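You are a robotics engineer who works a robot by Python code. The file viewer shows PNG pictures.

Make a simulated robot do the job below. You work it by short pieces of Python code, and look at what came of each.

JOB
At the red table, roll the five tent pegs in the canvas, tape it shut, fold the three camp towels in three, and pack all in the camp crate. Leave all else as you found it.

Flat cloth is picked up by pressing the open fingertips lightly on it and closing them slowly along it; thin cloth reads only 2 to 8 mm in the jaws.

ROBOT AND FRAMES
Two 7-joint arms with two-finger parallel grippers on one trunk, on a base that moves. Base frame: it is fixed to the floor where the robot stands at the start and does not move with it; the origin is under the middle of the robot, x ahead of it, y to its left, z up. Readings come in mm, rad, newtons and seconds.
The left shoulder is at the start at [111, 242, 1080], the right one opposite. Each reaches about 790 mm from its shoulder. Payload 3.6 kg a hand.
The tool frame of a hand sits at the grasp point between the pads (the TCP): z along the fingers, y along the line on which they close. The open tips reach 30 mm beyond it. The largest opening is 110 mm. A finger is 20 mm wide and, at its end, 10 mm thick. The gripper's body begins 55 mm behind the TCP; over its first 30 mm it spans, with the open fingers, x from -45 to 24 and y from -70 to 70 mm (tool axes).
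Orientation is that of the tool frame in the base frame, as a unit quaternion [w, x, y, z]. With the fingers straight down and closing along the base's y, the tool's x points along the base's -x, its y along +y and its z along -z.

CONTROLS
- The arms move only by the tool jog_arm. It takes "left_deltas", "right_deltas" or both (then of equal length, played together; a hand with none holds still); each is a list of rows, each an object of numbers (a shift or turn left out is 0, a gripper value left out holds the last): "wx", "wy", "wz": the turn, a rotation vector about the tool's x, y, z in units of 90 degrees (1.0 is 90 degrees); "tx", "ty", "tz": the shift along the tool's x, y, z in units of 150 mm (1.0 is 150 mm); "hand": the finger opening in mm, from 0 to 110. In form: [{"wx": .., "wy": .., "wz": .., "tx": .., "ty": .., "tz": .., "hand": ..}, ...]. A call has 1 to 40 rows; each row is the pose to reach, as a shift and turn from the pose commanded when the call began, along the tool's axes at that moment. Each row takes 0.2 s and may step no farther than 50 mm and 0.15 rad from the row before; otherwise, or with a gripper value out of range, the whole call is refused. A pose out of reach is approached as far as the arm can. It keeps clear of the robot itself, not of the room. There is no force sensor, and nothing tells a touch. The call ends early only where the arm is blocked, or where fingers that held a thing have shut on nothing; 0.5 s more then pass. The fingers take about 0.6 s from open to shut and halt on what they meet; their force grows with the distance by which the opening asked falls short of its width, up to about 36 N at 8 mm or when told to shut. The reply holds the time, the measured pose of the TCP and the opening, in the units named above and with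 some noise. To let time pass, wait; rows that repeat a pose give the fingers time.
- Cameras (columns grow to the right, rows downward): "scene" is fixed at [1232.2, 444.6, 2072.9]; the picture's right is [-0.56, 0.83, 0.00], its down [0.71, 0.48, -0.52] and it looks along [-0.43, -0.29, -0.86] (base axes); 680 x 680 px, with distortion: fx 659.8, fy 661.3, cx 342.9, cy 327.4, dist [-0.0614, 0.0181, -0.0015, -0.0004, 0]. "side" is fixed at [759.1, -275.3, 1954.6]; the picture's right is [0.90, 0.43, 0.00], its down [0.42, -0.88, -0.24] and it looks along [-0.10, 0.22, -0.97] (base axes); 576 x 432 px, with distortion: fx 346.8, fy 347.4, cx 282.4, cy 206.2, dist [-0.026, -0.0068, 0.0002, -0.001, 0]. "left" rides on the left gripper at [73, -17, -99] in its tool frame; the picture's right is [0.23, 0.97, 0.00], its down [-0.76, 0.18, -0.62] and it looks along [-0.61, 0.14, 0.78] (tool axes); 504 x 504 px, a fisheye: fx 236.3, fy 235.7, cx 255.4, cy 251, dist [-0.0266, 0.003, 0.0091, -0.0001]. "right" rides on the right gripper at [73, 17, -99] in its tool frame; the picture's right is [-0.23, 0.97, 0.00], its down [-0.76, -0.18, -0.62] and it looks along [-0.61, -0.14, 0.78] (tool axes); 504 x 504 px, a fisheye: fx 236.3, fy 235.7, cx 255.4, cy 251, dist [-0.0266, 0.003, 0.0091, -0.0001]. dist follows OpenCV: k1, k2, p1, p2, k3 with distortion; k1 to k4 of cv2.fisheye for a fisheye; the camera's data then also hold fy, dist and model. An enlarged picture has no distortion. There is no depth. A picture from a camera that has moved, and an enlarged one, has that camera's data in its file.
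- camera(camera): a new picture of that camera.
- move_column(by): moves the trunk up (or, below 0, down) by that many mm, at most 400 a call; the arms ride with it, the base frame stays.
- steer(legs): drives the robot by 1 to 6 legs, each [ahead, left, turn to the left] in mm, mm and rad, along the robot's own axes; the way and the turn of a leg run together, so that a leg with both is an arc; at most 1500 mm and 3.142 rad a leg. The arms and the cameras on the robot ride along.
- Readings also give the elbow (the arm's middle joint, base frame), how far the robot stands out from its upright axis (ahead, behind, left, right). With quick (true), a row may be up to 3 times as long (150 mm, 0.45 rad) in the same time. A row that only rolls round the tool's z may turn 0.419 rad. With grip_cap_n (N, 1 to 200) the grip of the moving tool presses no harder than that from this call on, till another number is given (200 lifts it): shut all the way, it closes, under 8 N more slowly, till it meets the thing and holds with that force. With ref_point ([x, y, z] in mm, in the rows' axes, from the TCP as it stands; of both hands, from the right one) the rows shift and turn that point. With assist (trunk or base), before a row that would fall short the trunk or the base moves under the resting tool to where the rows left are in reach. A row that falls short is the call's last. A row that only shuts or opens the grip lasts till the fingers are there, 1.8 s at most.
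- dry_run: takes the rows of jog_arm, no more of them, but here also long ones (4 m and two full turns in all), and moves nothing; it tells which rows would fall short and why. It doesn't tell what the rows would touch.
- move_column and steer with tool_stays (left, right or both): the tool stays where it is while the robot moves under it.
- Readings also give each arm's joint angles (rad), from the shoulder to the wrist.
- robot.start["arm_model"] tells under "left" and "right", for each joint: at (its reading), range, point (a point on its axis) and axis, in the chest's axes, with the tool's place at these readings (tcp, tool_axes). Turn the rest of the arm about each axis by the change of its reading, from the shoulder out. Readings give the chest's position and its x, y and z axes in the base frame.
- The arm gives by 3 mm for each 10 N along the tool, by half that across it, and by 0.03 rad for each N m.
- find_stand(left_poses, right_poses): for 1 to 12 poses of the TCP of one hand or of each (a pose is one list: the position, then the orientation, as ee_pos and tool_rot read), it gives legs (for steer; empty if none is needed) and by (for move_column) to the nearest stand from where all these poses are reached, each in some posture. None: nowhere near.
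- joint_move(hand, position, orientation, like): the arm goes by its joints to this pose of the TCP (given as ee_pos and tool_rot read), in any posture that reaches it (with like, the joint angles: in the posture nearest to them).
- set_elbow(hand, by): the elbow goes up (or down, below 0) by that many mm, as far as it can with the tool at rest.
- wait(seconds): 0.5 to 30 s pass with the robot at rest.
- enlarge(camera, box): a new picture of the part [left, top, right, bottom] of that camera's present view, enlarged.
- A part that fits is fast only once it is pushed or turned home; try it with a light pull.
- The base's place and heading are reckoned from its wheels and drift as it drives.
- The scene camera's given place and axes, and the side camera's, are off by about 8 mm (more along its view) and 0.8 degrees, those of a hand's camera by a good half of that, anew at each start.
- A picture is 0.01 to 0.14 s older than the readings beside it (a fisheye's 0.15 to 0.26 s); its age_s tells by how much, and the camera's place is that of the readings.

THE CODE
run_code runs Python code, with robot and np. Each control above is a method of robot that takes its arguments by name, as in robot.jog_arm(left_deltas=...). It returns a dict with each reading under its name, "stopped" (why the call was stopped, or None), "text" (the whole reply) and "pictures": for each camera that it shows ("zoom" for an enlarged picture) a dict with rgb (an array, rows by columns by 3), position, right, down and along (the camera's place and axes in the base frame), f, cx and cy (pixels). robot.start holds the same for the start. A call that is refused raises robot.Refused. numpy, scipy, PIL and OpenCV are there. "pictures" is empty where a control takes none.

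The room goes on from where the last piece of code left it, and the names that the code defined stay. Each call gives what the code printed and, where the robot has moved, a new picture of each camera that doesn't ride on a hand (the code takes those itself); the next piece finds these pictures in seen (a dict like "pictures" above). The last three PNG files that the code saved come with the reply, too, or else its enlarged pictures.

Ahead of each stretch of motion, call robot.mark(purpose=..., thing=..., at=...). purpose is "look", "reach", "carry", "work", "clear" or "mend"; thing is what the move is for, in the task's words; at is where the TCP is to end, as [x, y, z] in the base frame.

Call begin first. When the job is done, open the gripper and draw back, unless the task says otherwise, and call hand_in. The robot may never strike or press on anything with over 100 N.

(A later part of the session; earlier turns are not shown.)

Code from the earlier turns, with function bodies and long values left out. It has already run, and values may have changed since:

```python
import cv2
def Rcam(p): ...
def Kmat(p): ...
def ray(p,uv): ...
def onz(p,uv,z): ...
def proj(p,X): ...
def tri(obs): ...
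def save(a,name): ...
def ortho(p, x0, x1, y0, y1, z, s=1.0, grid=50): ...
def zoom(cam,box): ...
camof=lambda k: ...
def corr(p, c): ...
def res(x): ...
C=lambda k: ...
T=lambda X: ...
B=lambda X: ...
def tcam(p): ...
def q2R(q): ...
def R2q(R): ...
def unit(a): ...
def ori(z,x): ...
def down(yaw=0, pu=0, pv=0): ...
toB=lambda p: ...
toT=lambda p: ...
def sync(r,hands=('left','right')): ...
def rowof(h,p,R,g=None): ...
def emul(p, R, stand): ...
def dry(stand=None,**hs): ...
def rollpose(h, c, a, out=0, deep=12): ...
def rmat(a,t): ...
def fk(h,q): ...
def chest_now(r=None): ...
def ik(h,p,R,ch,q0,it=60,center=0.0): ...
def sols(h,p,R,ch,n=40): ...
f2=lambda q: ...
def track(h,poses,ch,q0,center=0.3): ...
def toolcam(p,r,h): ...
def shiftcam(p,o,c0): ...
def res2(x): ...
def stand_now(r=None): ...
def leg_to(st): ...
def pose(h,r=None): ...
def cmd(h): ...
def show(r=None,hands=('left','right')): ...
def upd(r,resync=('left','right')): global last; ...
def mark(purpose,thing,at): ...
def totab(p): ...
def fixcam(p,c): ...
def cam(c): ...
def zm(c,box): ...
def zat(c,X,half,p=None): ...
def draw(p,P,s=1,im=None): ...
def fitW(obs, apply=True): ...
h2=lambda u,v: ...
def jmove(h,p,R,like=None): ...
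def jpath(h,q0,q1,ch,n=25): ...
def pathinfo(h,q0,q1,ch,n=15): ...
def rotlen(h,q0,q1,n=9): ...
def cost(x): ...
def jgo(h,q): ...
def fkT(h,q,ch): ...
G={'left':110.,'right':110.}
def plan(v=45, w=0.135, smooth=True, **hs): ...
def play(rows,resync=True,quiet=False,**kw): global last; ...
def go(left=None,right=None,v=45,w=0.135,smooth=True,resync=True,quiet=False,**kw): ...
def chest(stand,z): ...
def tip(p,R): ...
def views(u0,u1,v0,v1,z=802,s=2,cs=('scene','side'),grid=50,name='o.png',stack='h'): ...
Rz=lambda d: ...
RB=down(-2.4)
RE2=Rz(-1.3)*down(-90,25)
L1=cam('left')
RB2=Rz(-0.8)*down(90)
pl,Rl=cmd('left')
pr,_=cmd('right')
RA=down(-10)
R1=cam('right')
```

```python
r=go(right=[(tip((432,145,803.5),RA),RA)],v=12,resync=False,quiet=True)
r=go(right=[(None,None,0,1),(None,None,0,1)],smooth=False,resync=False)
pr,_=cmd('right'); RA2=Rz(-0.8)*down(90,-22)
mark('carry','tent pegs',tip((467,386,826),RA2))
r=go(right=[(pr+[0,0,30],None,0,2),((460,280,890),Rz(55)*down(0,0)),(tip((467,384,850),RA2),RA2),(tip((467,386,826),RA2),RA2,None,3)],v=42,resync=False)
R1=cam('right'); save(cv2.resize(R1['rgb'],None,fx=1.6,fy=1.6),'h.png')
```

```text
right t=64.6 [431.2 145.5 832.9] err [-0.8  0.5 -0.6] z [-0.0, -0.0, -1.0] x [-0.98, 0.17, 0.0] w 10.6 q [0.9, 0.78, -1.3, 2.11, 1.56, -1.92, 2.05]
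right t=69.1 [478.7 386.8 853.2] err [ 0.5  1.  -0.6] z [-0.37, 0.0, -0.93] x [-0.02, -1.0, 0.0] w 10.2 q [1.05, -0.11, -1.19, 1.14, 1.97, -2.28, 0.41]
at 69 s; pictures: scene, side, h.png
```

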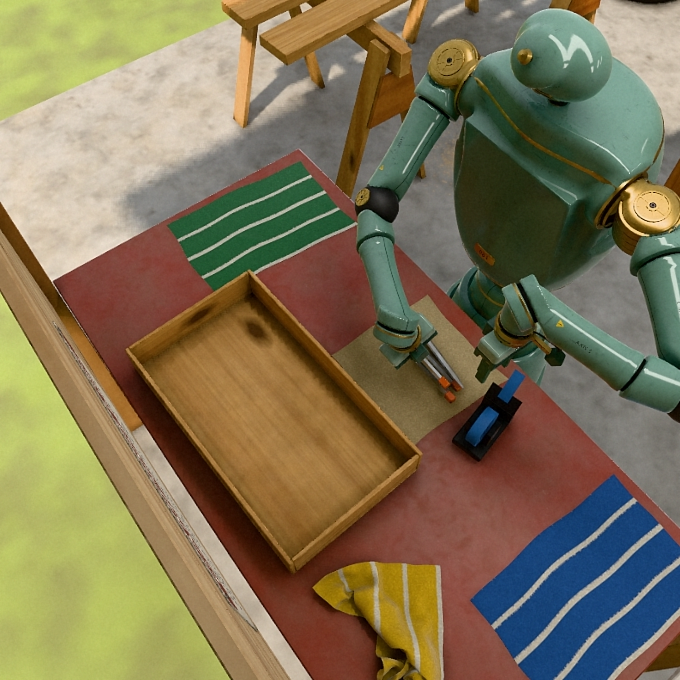

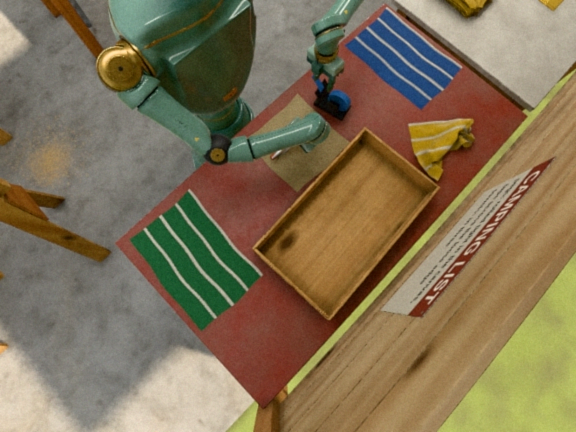

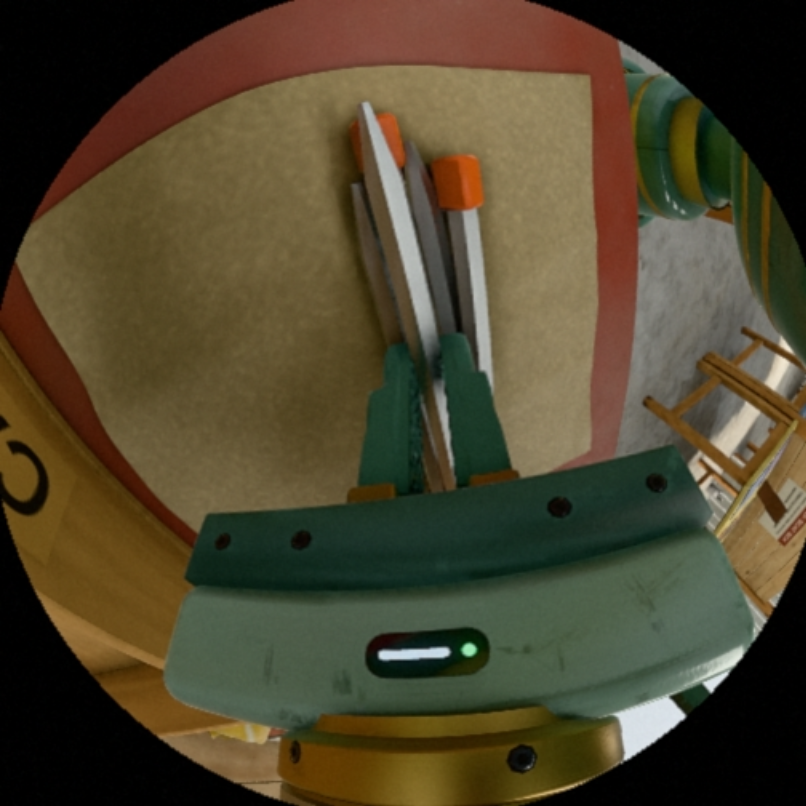

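```python
pr,Rr=cmd('right')
r=go(right=[(pr+[-0.5,0,-4],None,0,2),(None,None,18,1),(None,None,18,1)],smooth=False,resync=False)
pr,_=cmd('right'); RS=down(90)
mark('reach','canvas',tip((465,298,803),RS))
r=go(right=[(pr+[8,0,26],None,18,2),(tip((465,310,850),RS),RS,90)],v=35)
views(330,630,250,560,z=810,s=2.5,cs=('scene','side'),grid=20)
R1=cam('right'); save(cv2.resize(R1['rgb'],None,fx=1.6,fy=1.6),'h.png')
```

```text
right t=70.5 [477.6 386.  849.4] err [-0.1  0.2 -0.4] z [-0.38, 0.01, -0.93] x [-0.02, -1.0, -0.0] w 18.2 q [1.04, -0.11, -1.19, 1.13, 1.96, -2.27, 0.4]
right t=73.0 [465.5 310.2 878.9] err [ 0.5  0.2 -1.1] z [-0.0, 0.0, -1.0] x [-0.0, -1.0, -0.0] w 90.1 q [1.01, 0.22, -1.26, 1.81, 1.77, -2.29, 0.65]
at 73 s; pictures: scene, side, o.png, h.png
```

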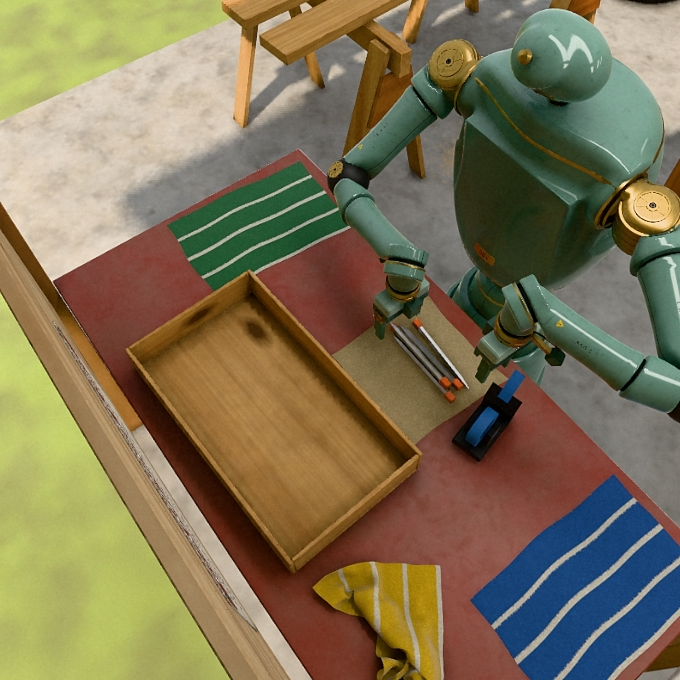

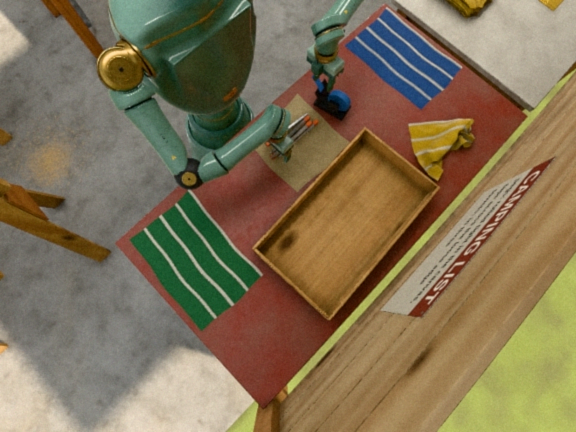

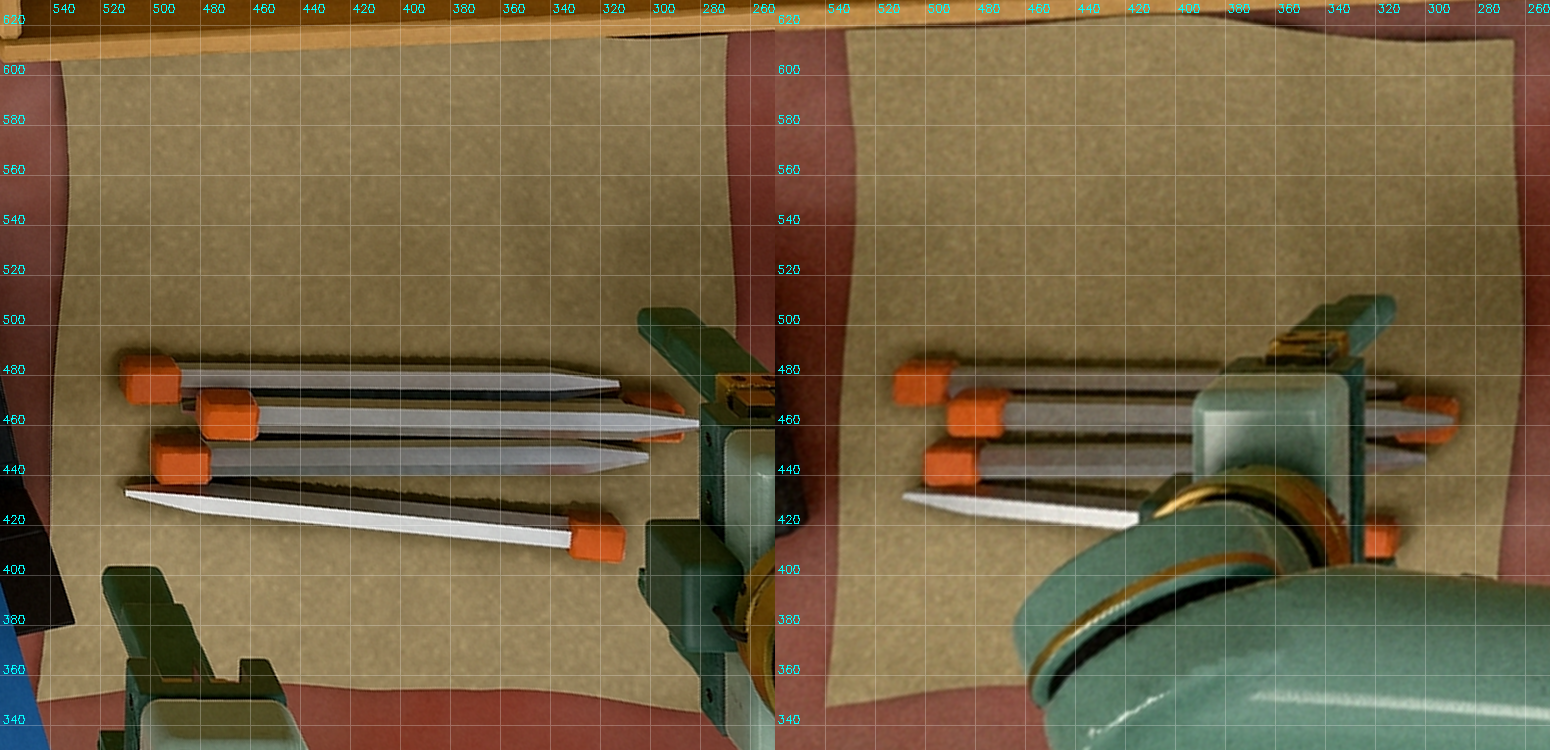

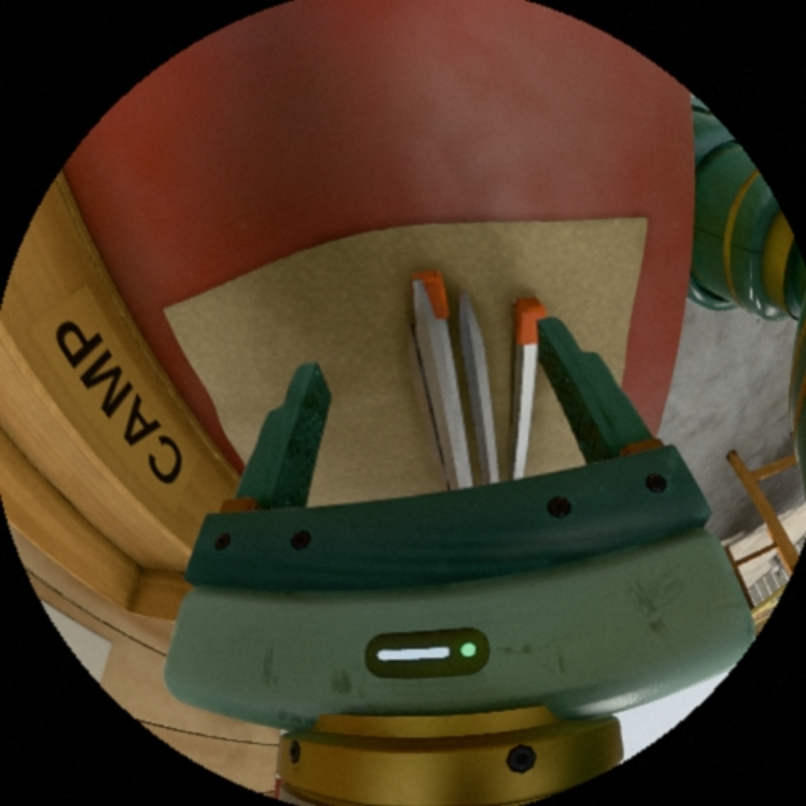

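```python
r=go(right=[(tip((458,298,825),RS),RS,108),(tip((458,297,802.5),RS),RS,108,3)],v=20,resync=False)
```

```text
right t=74.4 [457.8 297.6 833.2] err [-0.2  0.6  0.7] z [0.0, -0.0, -1.0] x [0.0, -1.0, 0.0] w 107.9 q [0.88, 0.25, -1.24, 1.78, 1.58, -2.21, 0.52]
at 74 s; pictures: scene, side
```

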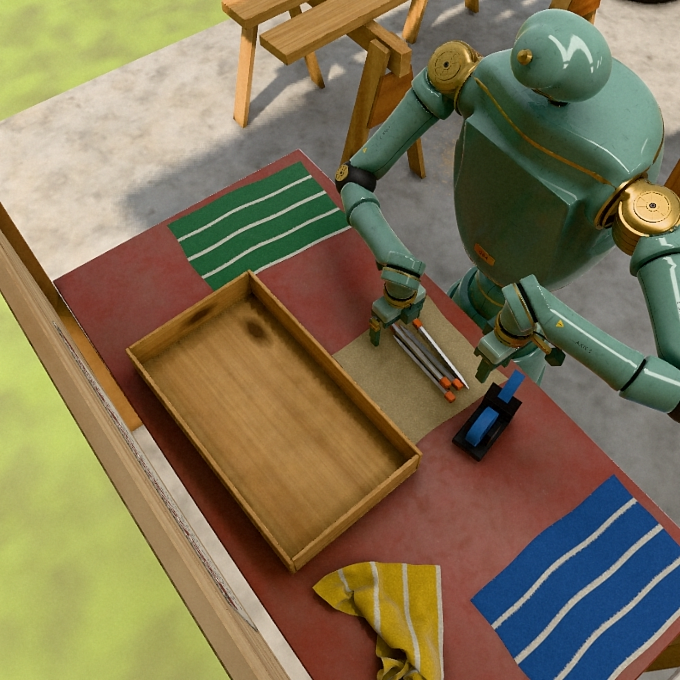

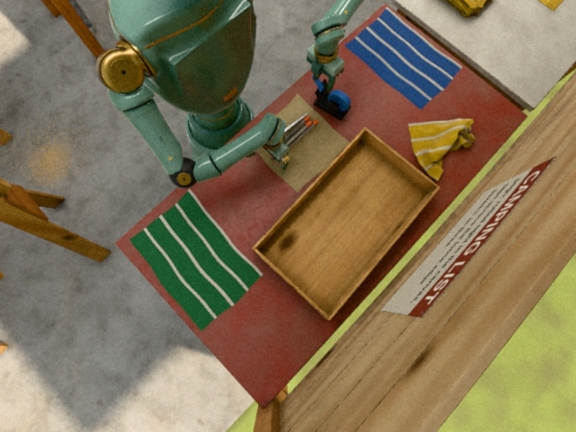

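```python
pr,_=cmd('right')
mark('work','canvas',pr+[0,-70,-2])
r=go(right=[(pr+[0,0,-2],None,None,1),(pr+[0,-70,-2],None)],v=9,resync=False)
views(300,650,160,560,z=805,s=2,cs=('scene','side'),grid=20)
R1=cam('right'); save(cv2.resize(R1['rgb'],None,fx=1.6,fy=1.6),'h.png')
```

```text
right t=76.7 [458.2 229.2 833.1] err [0.2 2.2 2.6] z [0.0, 0.0, -1.0] x [0.0, -1.0, -0.0] w 107.9 q [0.85, 0.46, -1.19, 1.92, 1.59, -2.16, 0.42]
at 77 s; pictures: scene, side, o.png, h.png
```

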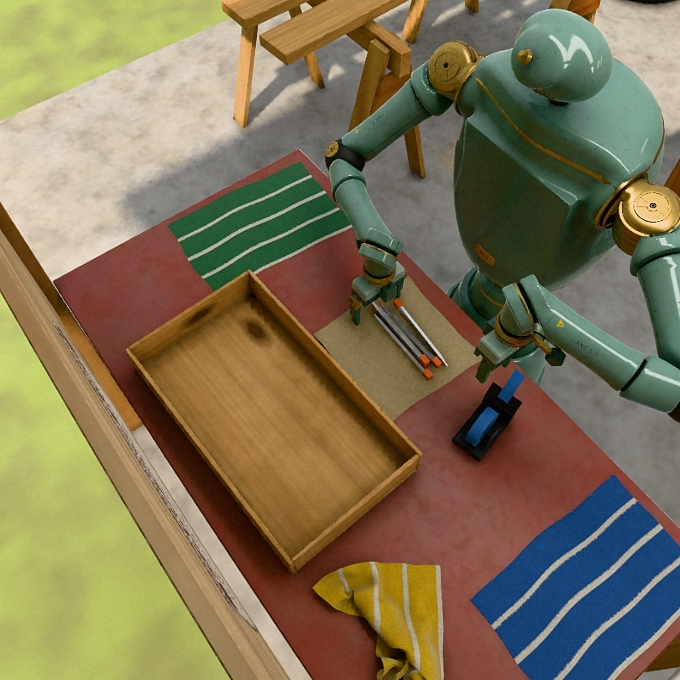

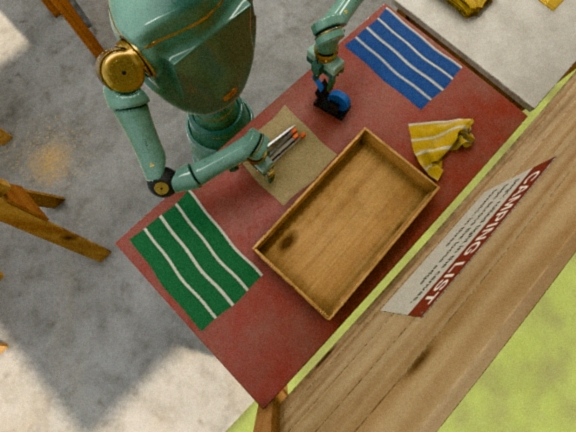

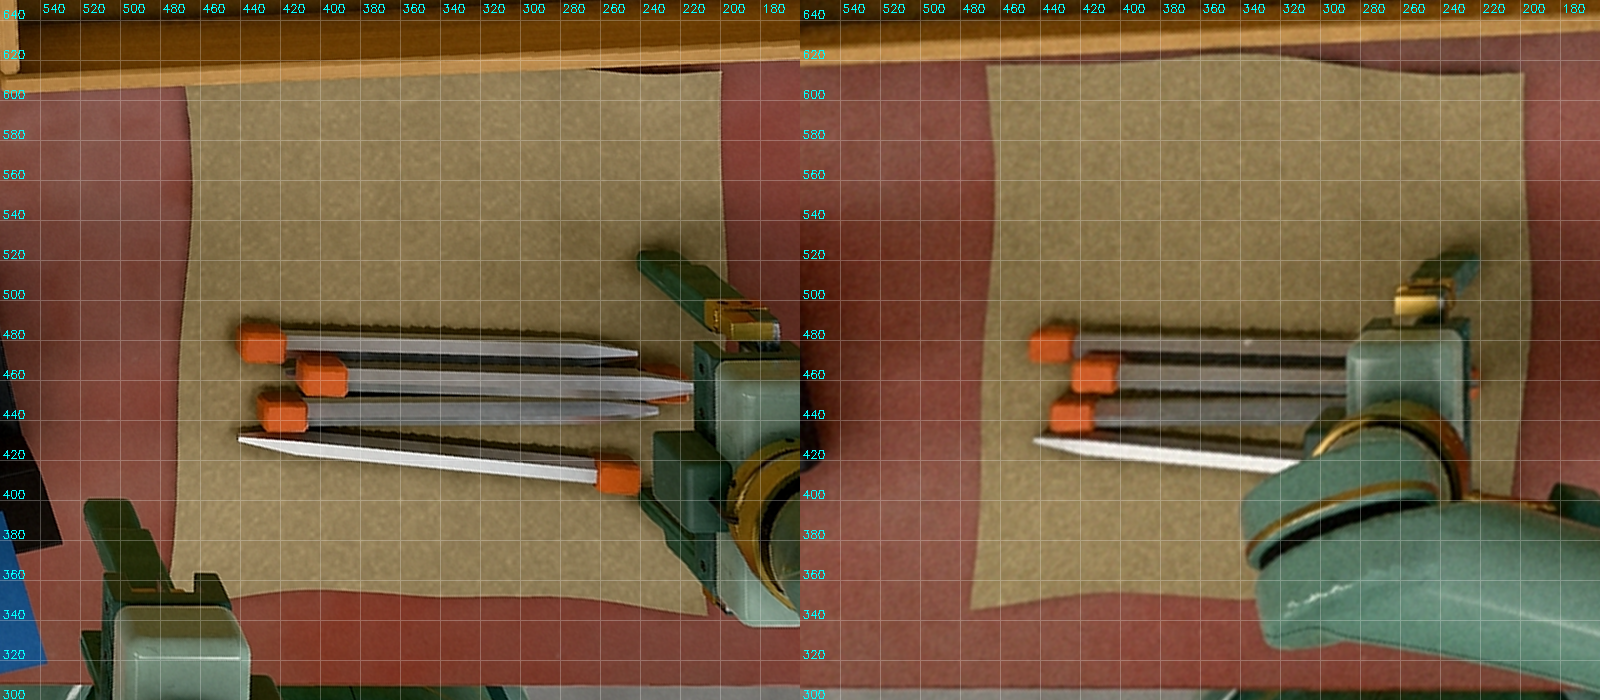

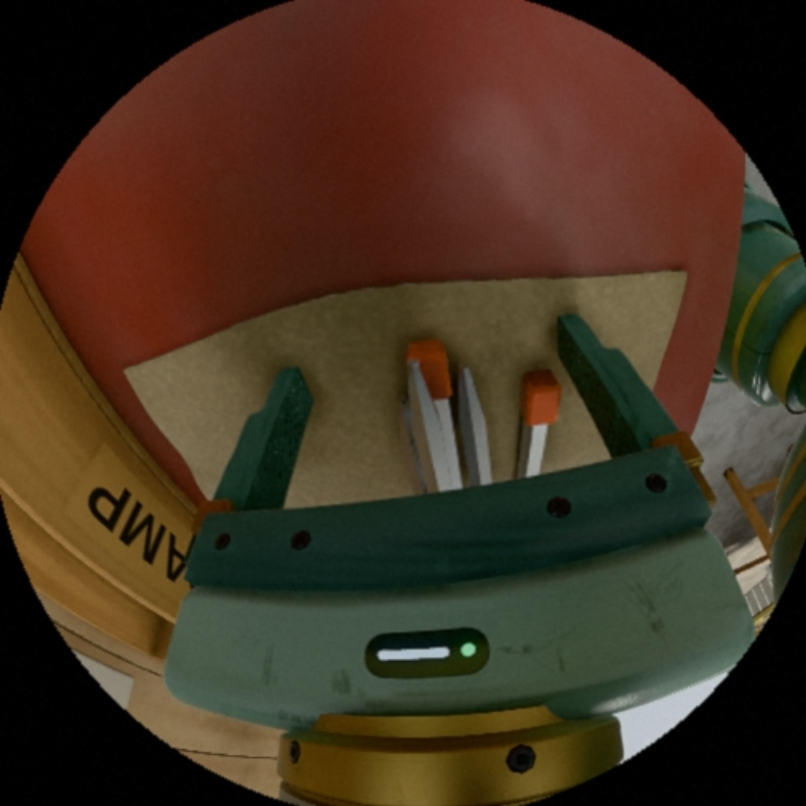

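```python
pr,_=cmd('right'); YL=Rz(-1)*down(-90); YR=Rz(-1)*down(90)
aL=tip((375,401,822),YL); aR=tip((374,271,822),YR)
print(dry(left=[((400,450,930),YL),(aL,YL)],right=[(pr+[0,0,35],YR),(aR,YR)])['text'])
mark('reach','canvas',aR-[0,0,20])
r=go(left=[((425,510,985),None,50,2),((385,420,905),YL,44),(aL,YL,44)],right=[(pr+[0,0,36],None,108,2),((385,262,872),YR,60),(aR,YR,44)],v=35)
L1=cam('left'); R1=cam('right'); save(cv2.resize(np.hstack([L1['rgb'],R1['rgb']]),None,fx=1.5,fy=1.5),'h.png')
save(np.hstack([ortho(L1,320,500,340,500,804,3,20),ortho(R1,320,500,180,340,804,3,20)]),'o.png')
```

```text
every row is in reach
left t=79.0 [374.8 401.  851.6] err [-0.2 -0.  -0.4] z [-0.0, 0.0, -1.0] x [0.01, 1.0, 0.0] w 43.9 q [1.1, 0.52, -1.59, 2.21, 1.62, -1.99, 0.76]
right t=79.0 [373.8 271.8 852. ] err [-0.2  0.8 -0. ] z [-0.0, -0.0, -1.0] x [-0.02, -1.0, 0.0] w 46.9 q [0.89, 0.38, -1.38, 2.13, 1.68, -2.29, 0.85]
at 79 s; pictures: scene, side, h.png, o.png
```

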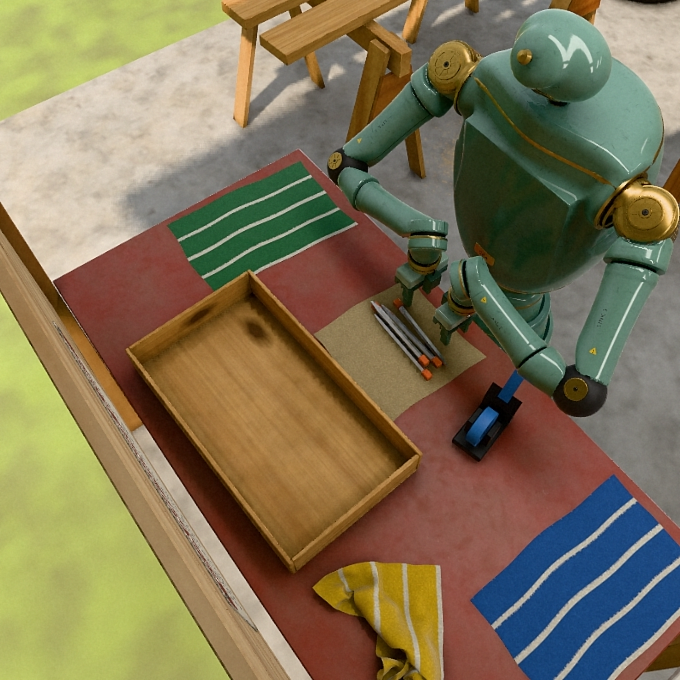

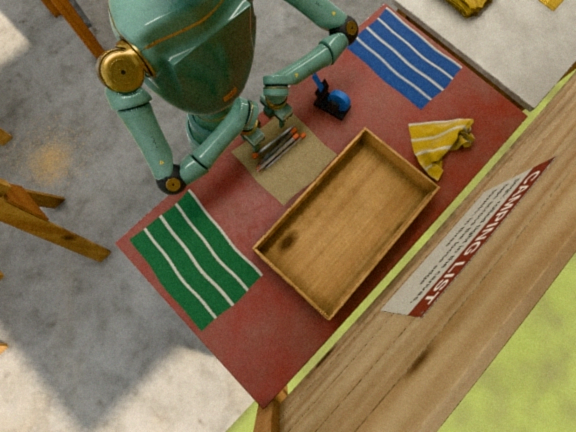

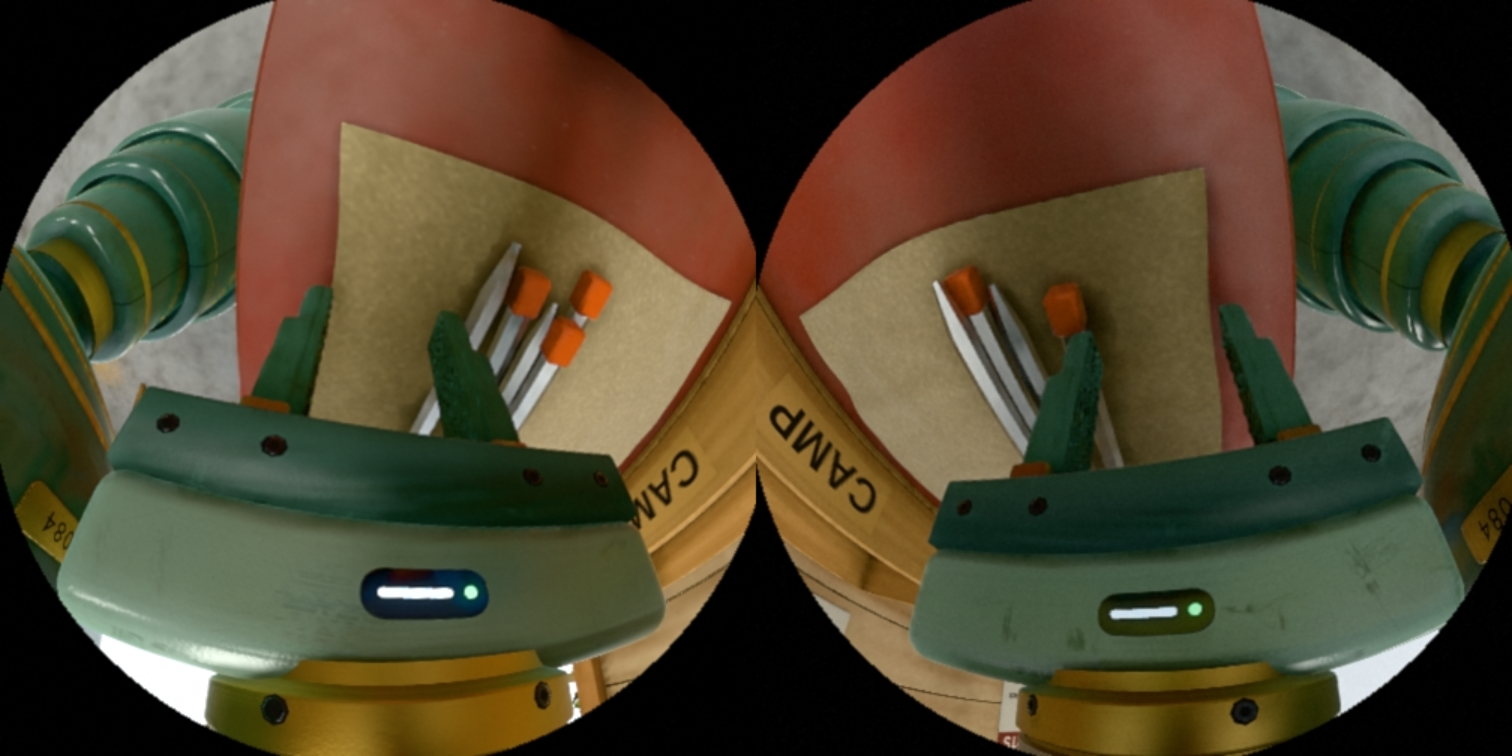

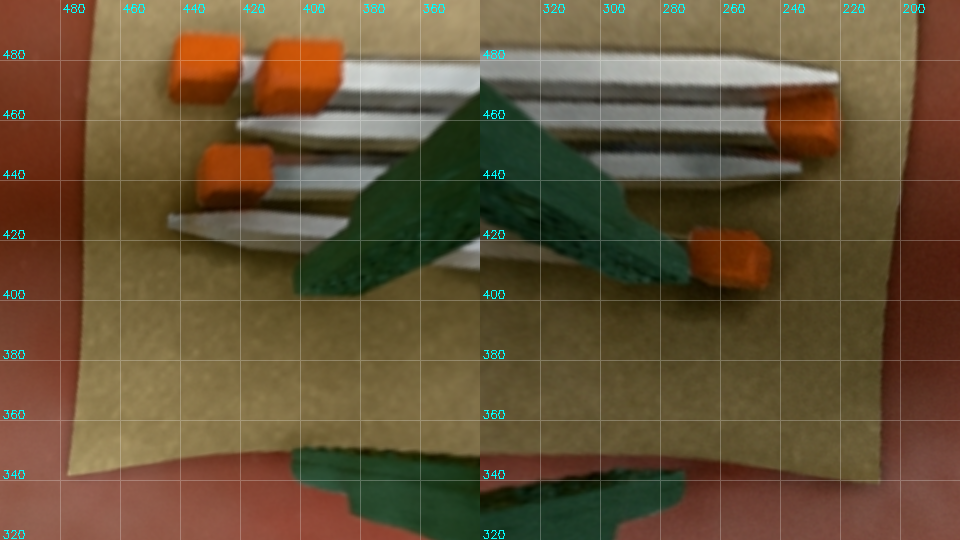

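```python
r=go(left=[(tip((377,403,800.5),YL),YL)],right=[(tip((373.5,280,801),YR),YR)],v=9,resync=False)
```

```text
left t=80.3 [377.2 402.7 831. ] err [ 0.2 -0.3  0.5] z [-0.0, 0.0, -1.0] x [0.01, 1.0, 0.0] w 43.9 q [1.05, 0.52, -1.6, 2.16, 1.54, -1.95, 0.69]
right t=80.3 [373.7 279.2 832.8] err [ 0.2 -0.8  1.8] z [-0.0, -0.0, -1.0] x [-0.02, -1.0, 0.0] w 43.9 q [0.84, 0.36, -1.39, 2.08, 1.6, -2.25, 0.79]
at 80 s; pictures: scene, side
```

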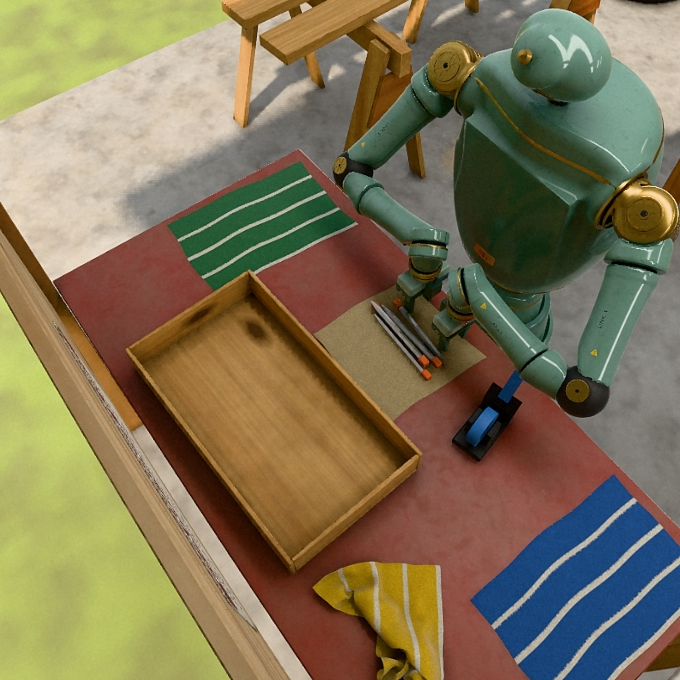

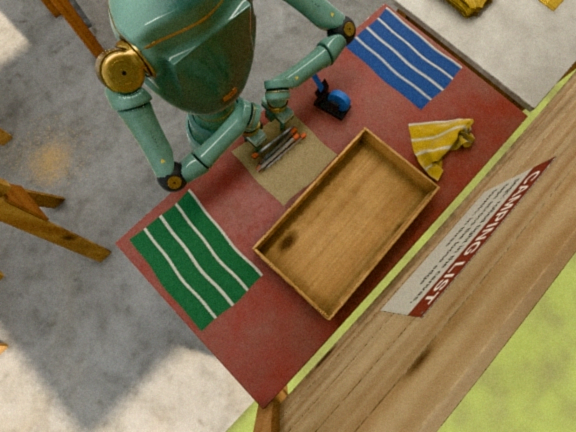

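```python
def closerows(spec,steps):
    # spec: hand -> (shift of the centre over the closing, extra press); steps: openings
    rows={}
    for h,(sh,dz) in spec.items():
        p,R=cmd(h); g0=G[h]
        rows[h]=[(p+np.array(sh,float)*(g0-max(g,4))/(g0-4)+[0,0,-dz],R,float(g)) for g in steps]
    return rows
def hands(s=1.5,name='h.png'):
    global L1,R1
    L1=cam('left'); R1=cam('right'); save(cv2.resize(np.hstack([L1['rgb'],R1['rgb']]),None,fx=s,fy=s,interpolation=cv2.INTER_CUBIC),name)
mark('work','canvas',cmd('right')[0]+[18,0,0])
r=play(closerows({'left':((18,0,0),1.6),'right':((18,0,0),0.2)},[44,40,36,32,28,24,20,16,12,0,0]),resync=False,grip_cap_n=30)
hands(); save(zat('scene',(400,335,810),70)['rgb'],'z.png')
```

```text
left t=82.8 [395.  402.9 829.7] err [ 0.  -0.1  0.8] z [-0.0, -0.0, -1.0] x [0.02, 1.0, -0.0] w 2.3 q [1.06, 0.52, -1.57, 2.11, 1.55, -1.92, 0.62]
right t=82.8 [390.6 280.5 832.9] err [-0.9  0.5  2.1] z [0.0, -0.0, -1.0] x [-0.01, -1.0, 0.0] w 2.6 q [0.84, 0.35, -1.35, 2.03, 1.6, -2.25, 0.74]
at 83 s; pictures: scene, side, h.png, z.png
```

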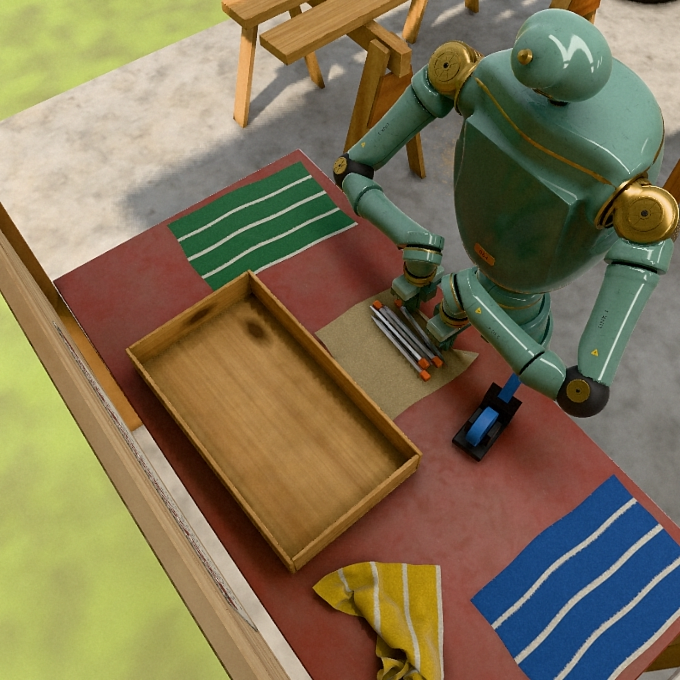

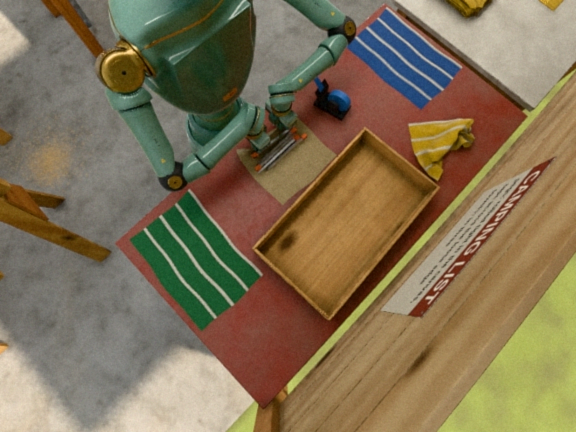

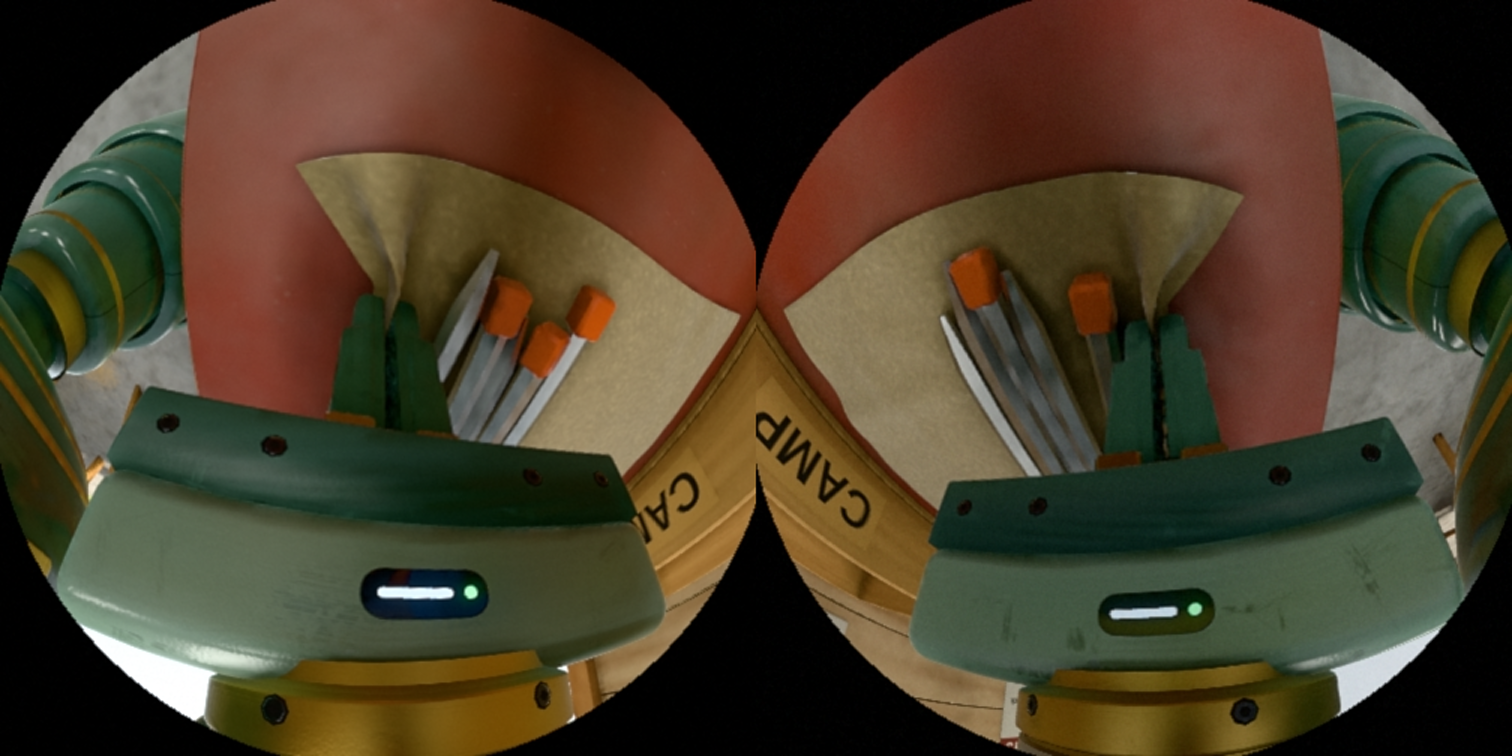

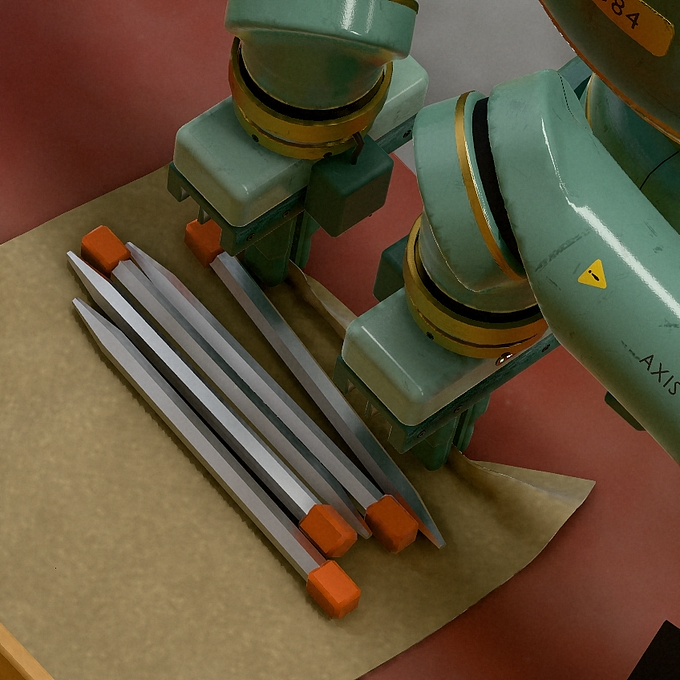

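```python
def both(u,z,a,gl=None,n=0,dv=(403,280),off=(0,2.0),du=(0,-3),yaw=-1):
    # fingertip centres at (u,z), fingers leaning a deg toward +u
    RL=Rz(yaw)*down(-90,a); RR=Rz(yaw)*down(90,a)
    return (tip((u+du[0],dv[0],z+off[0]),RL),RL,gl,n),(tip((u+du[1],dv[1],z+off[1]),RR),RR,gl,n)
def go2(ws,**kw): return go(left=[w[0] for w in ws],right=[w[1] for w in ws],**kw)
mark('work','canvas',(520,280,850))
r=go2([both(400,818,0),both(418,838,-5),both(450,850,-14)],v=12,resync=False)
hands(); save(zat('scene',(450,335,810),70)['rgb'],'z.png'); save(zat('side',(450,335,810),48)['rgb'],'z2.png')
```

```text
left t=85.2 [458.1 402.7 879.7] err [ 0.9 -0.2  0.6] z [-0.24, -0.0, -0.97] x [0.01, 1.0, -0.0] w 2.3 q [1.24, 0.47, -1.47, 1.82, 2.03, -1.98, 0.41]
right t=85.2 [454.3 279.8 880.9] err [ 0.1 -0.1 -0.2] z [-0.24, 0.01, -0.97] x [-0.01, -1.0, -0.0] w 2.6 q [1.05, 0.3, -1.24, 1.75, 2.05, -2.3, 0.61]
at 85 s; pictures: scene, side, h.png, z.png, z2.png
```

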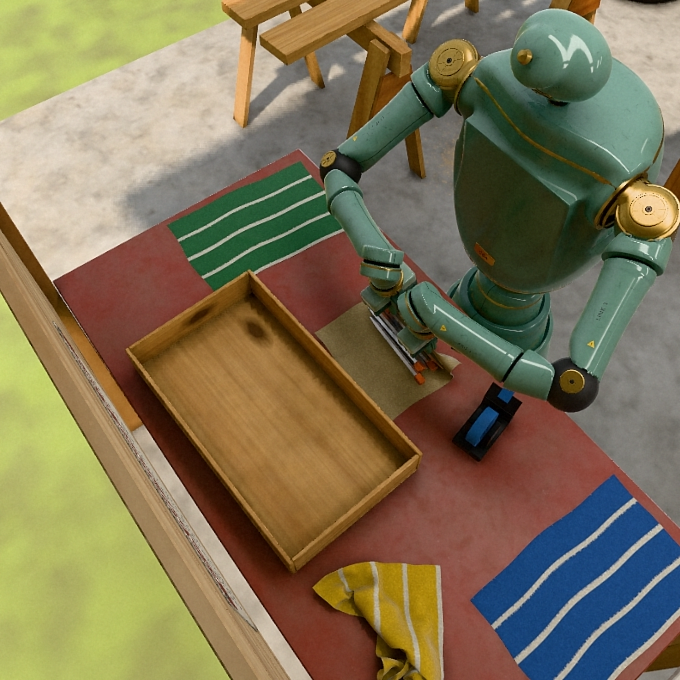

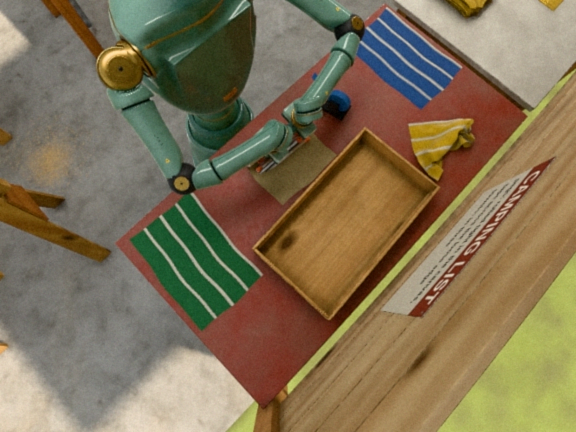

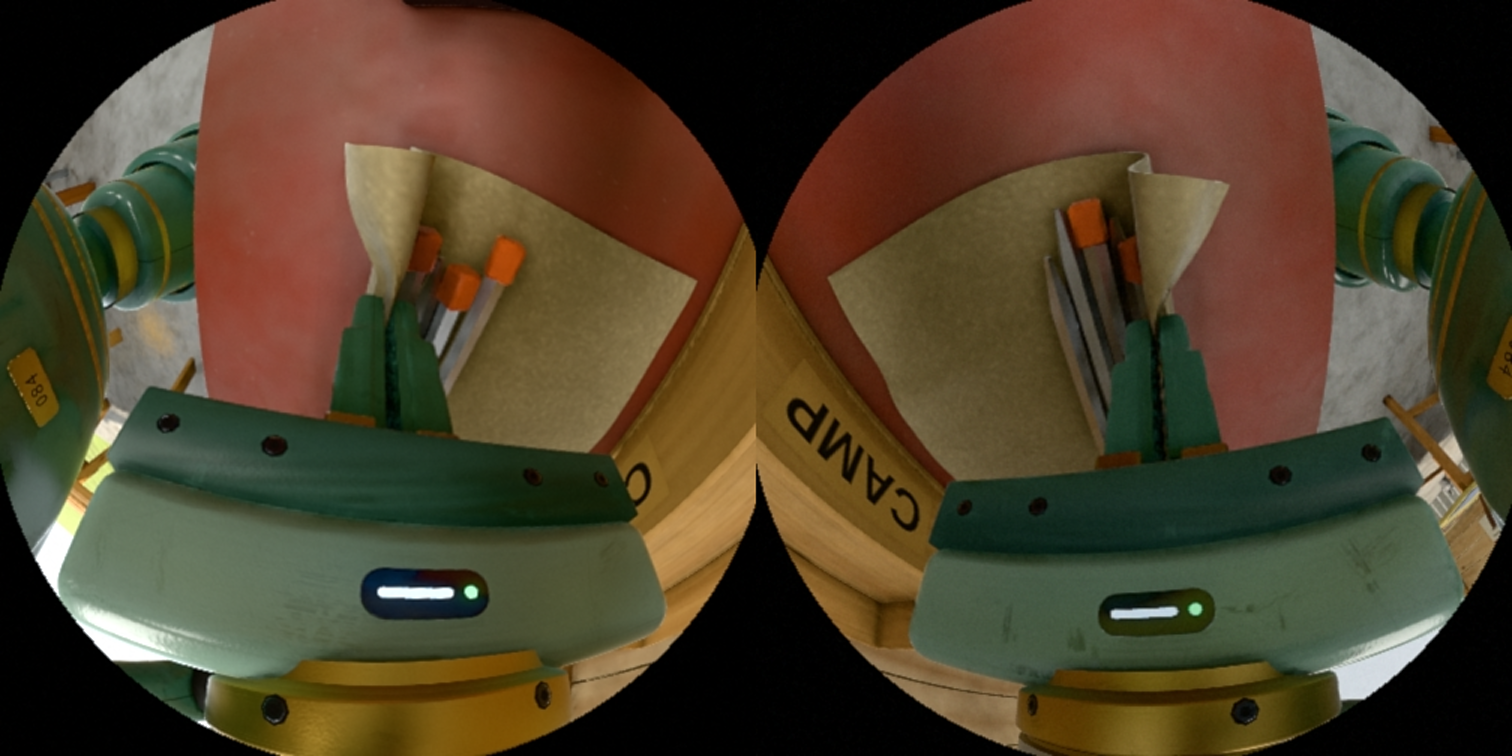

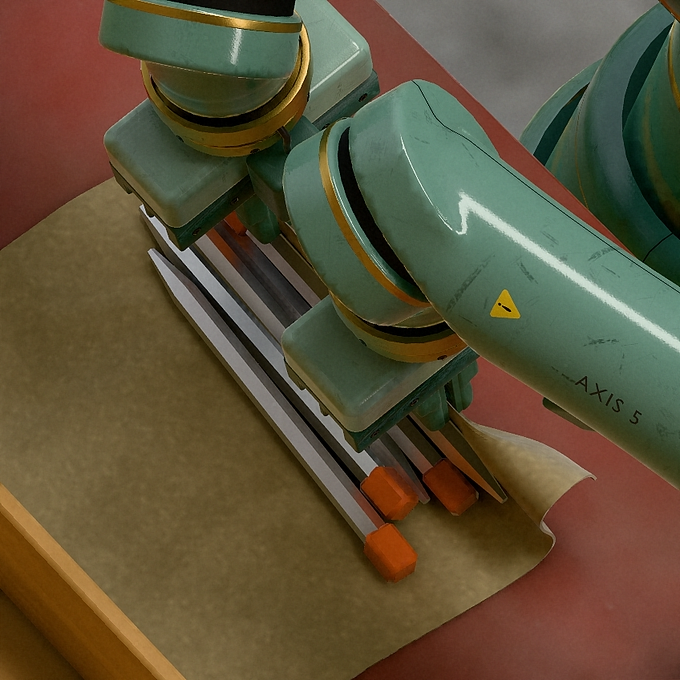

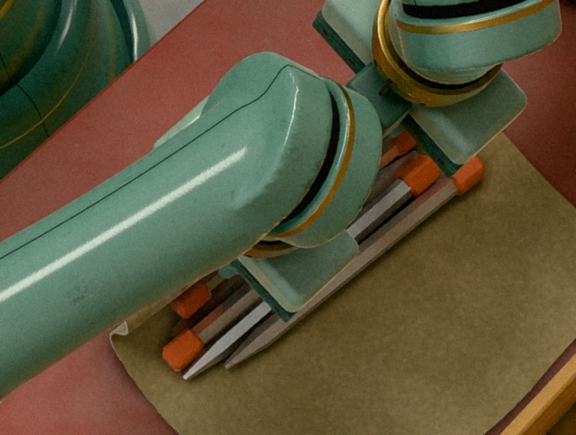

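```python
r=go2([both(478,850,-26),both(506,838,-40)],v=12,w=0.09,resync=False)
hands(); save(zat('scene',(480,335,810),70)['rgb'],'z.png'); save(zat('side',(480,335,810),48)['rgb'],'z2.png')
```

```text
left t=87.4 [526.3 403.  860.9] err [ 1.1  0.3 -0.1] z [-0.64, 0.01, -0.77] x [0.01, 1.0, 0.0] w 2.3 q [1.3, 0.16, -1.52, 0.94, 2.59, -2.3, 0.07]
right t=87.4 [522.7 279.4 863.4] err [ 0.5 -0.3  0.4] z [-0.64, 0.01, -0.77] x [-0.02, -1.0, -0.0] w 2.6 q [1.2, 0.02, -1.26, 0.85, 2.48, -2.5, 0.26]
at 88 s; pictures: scene, side, h.png, z.png, z2.png
```

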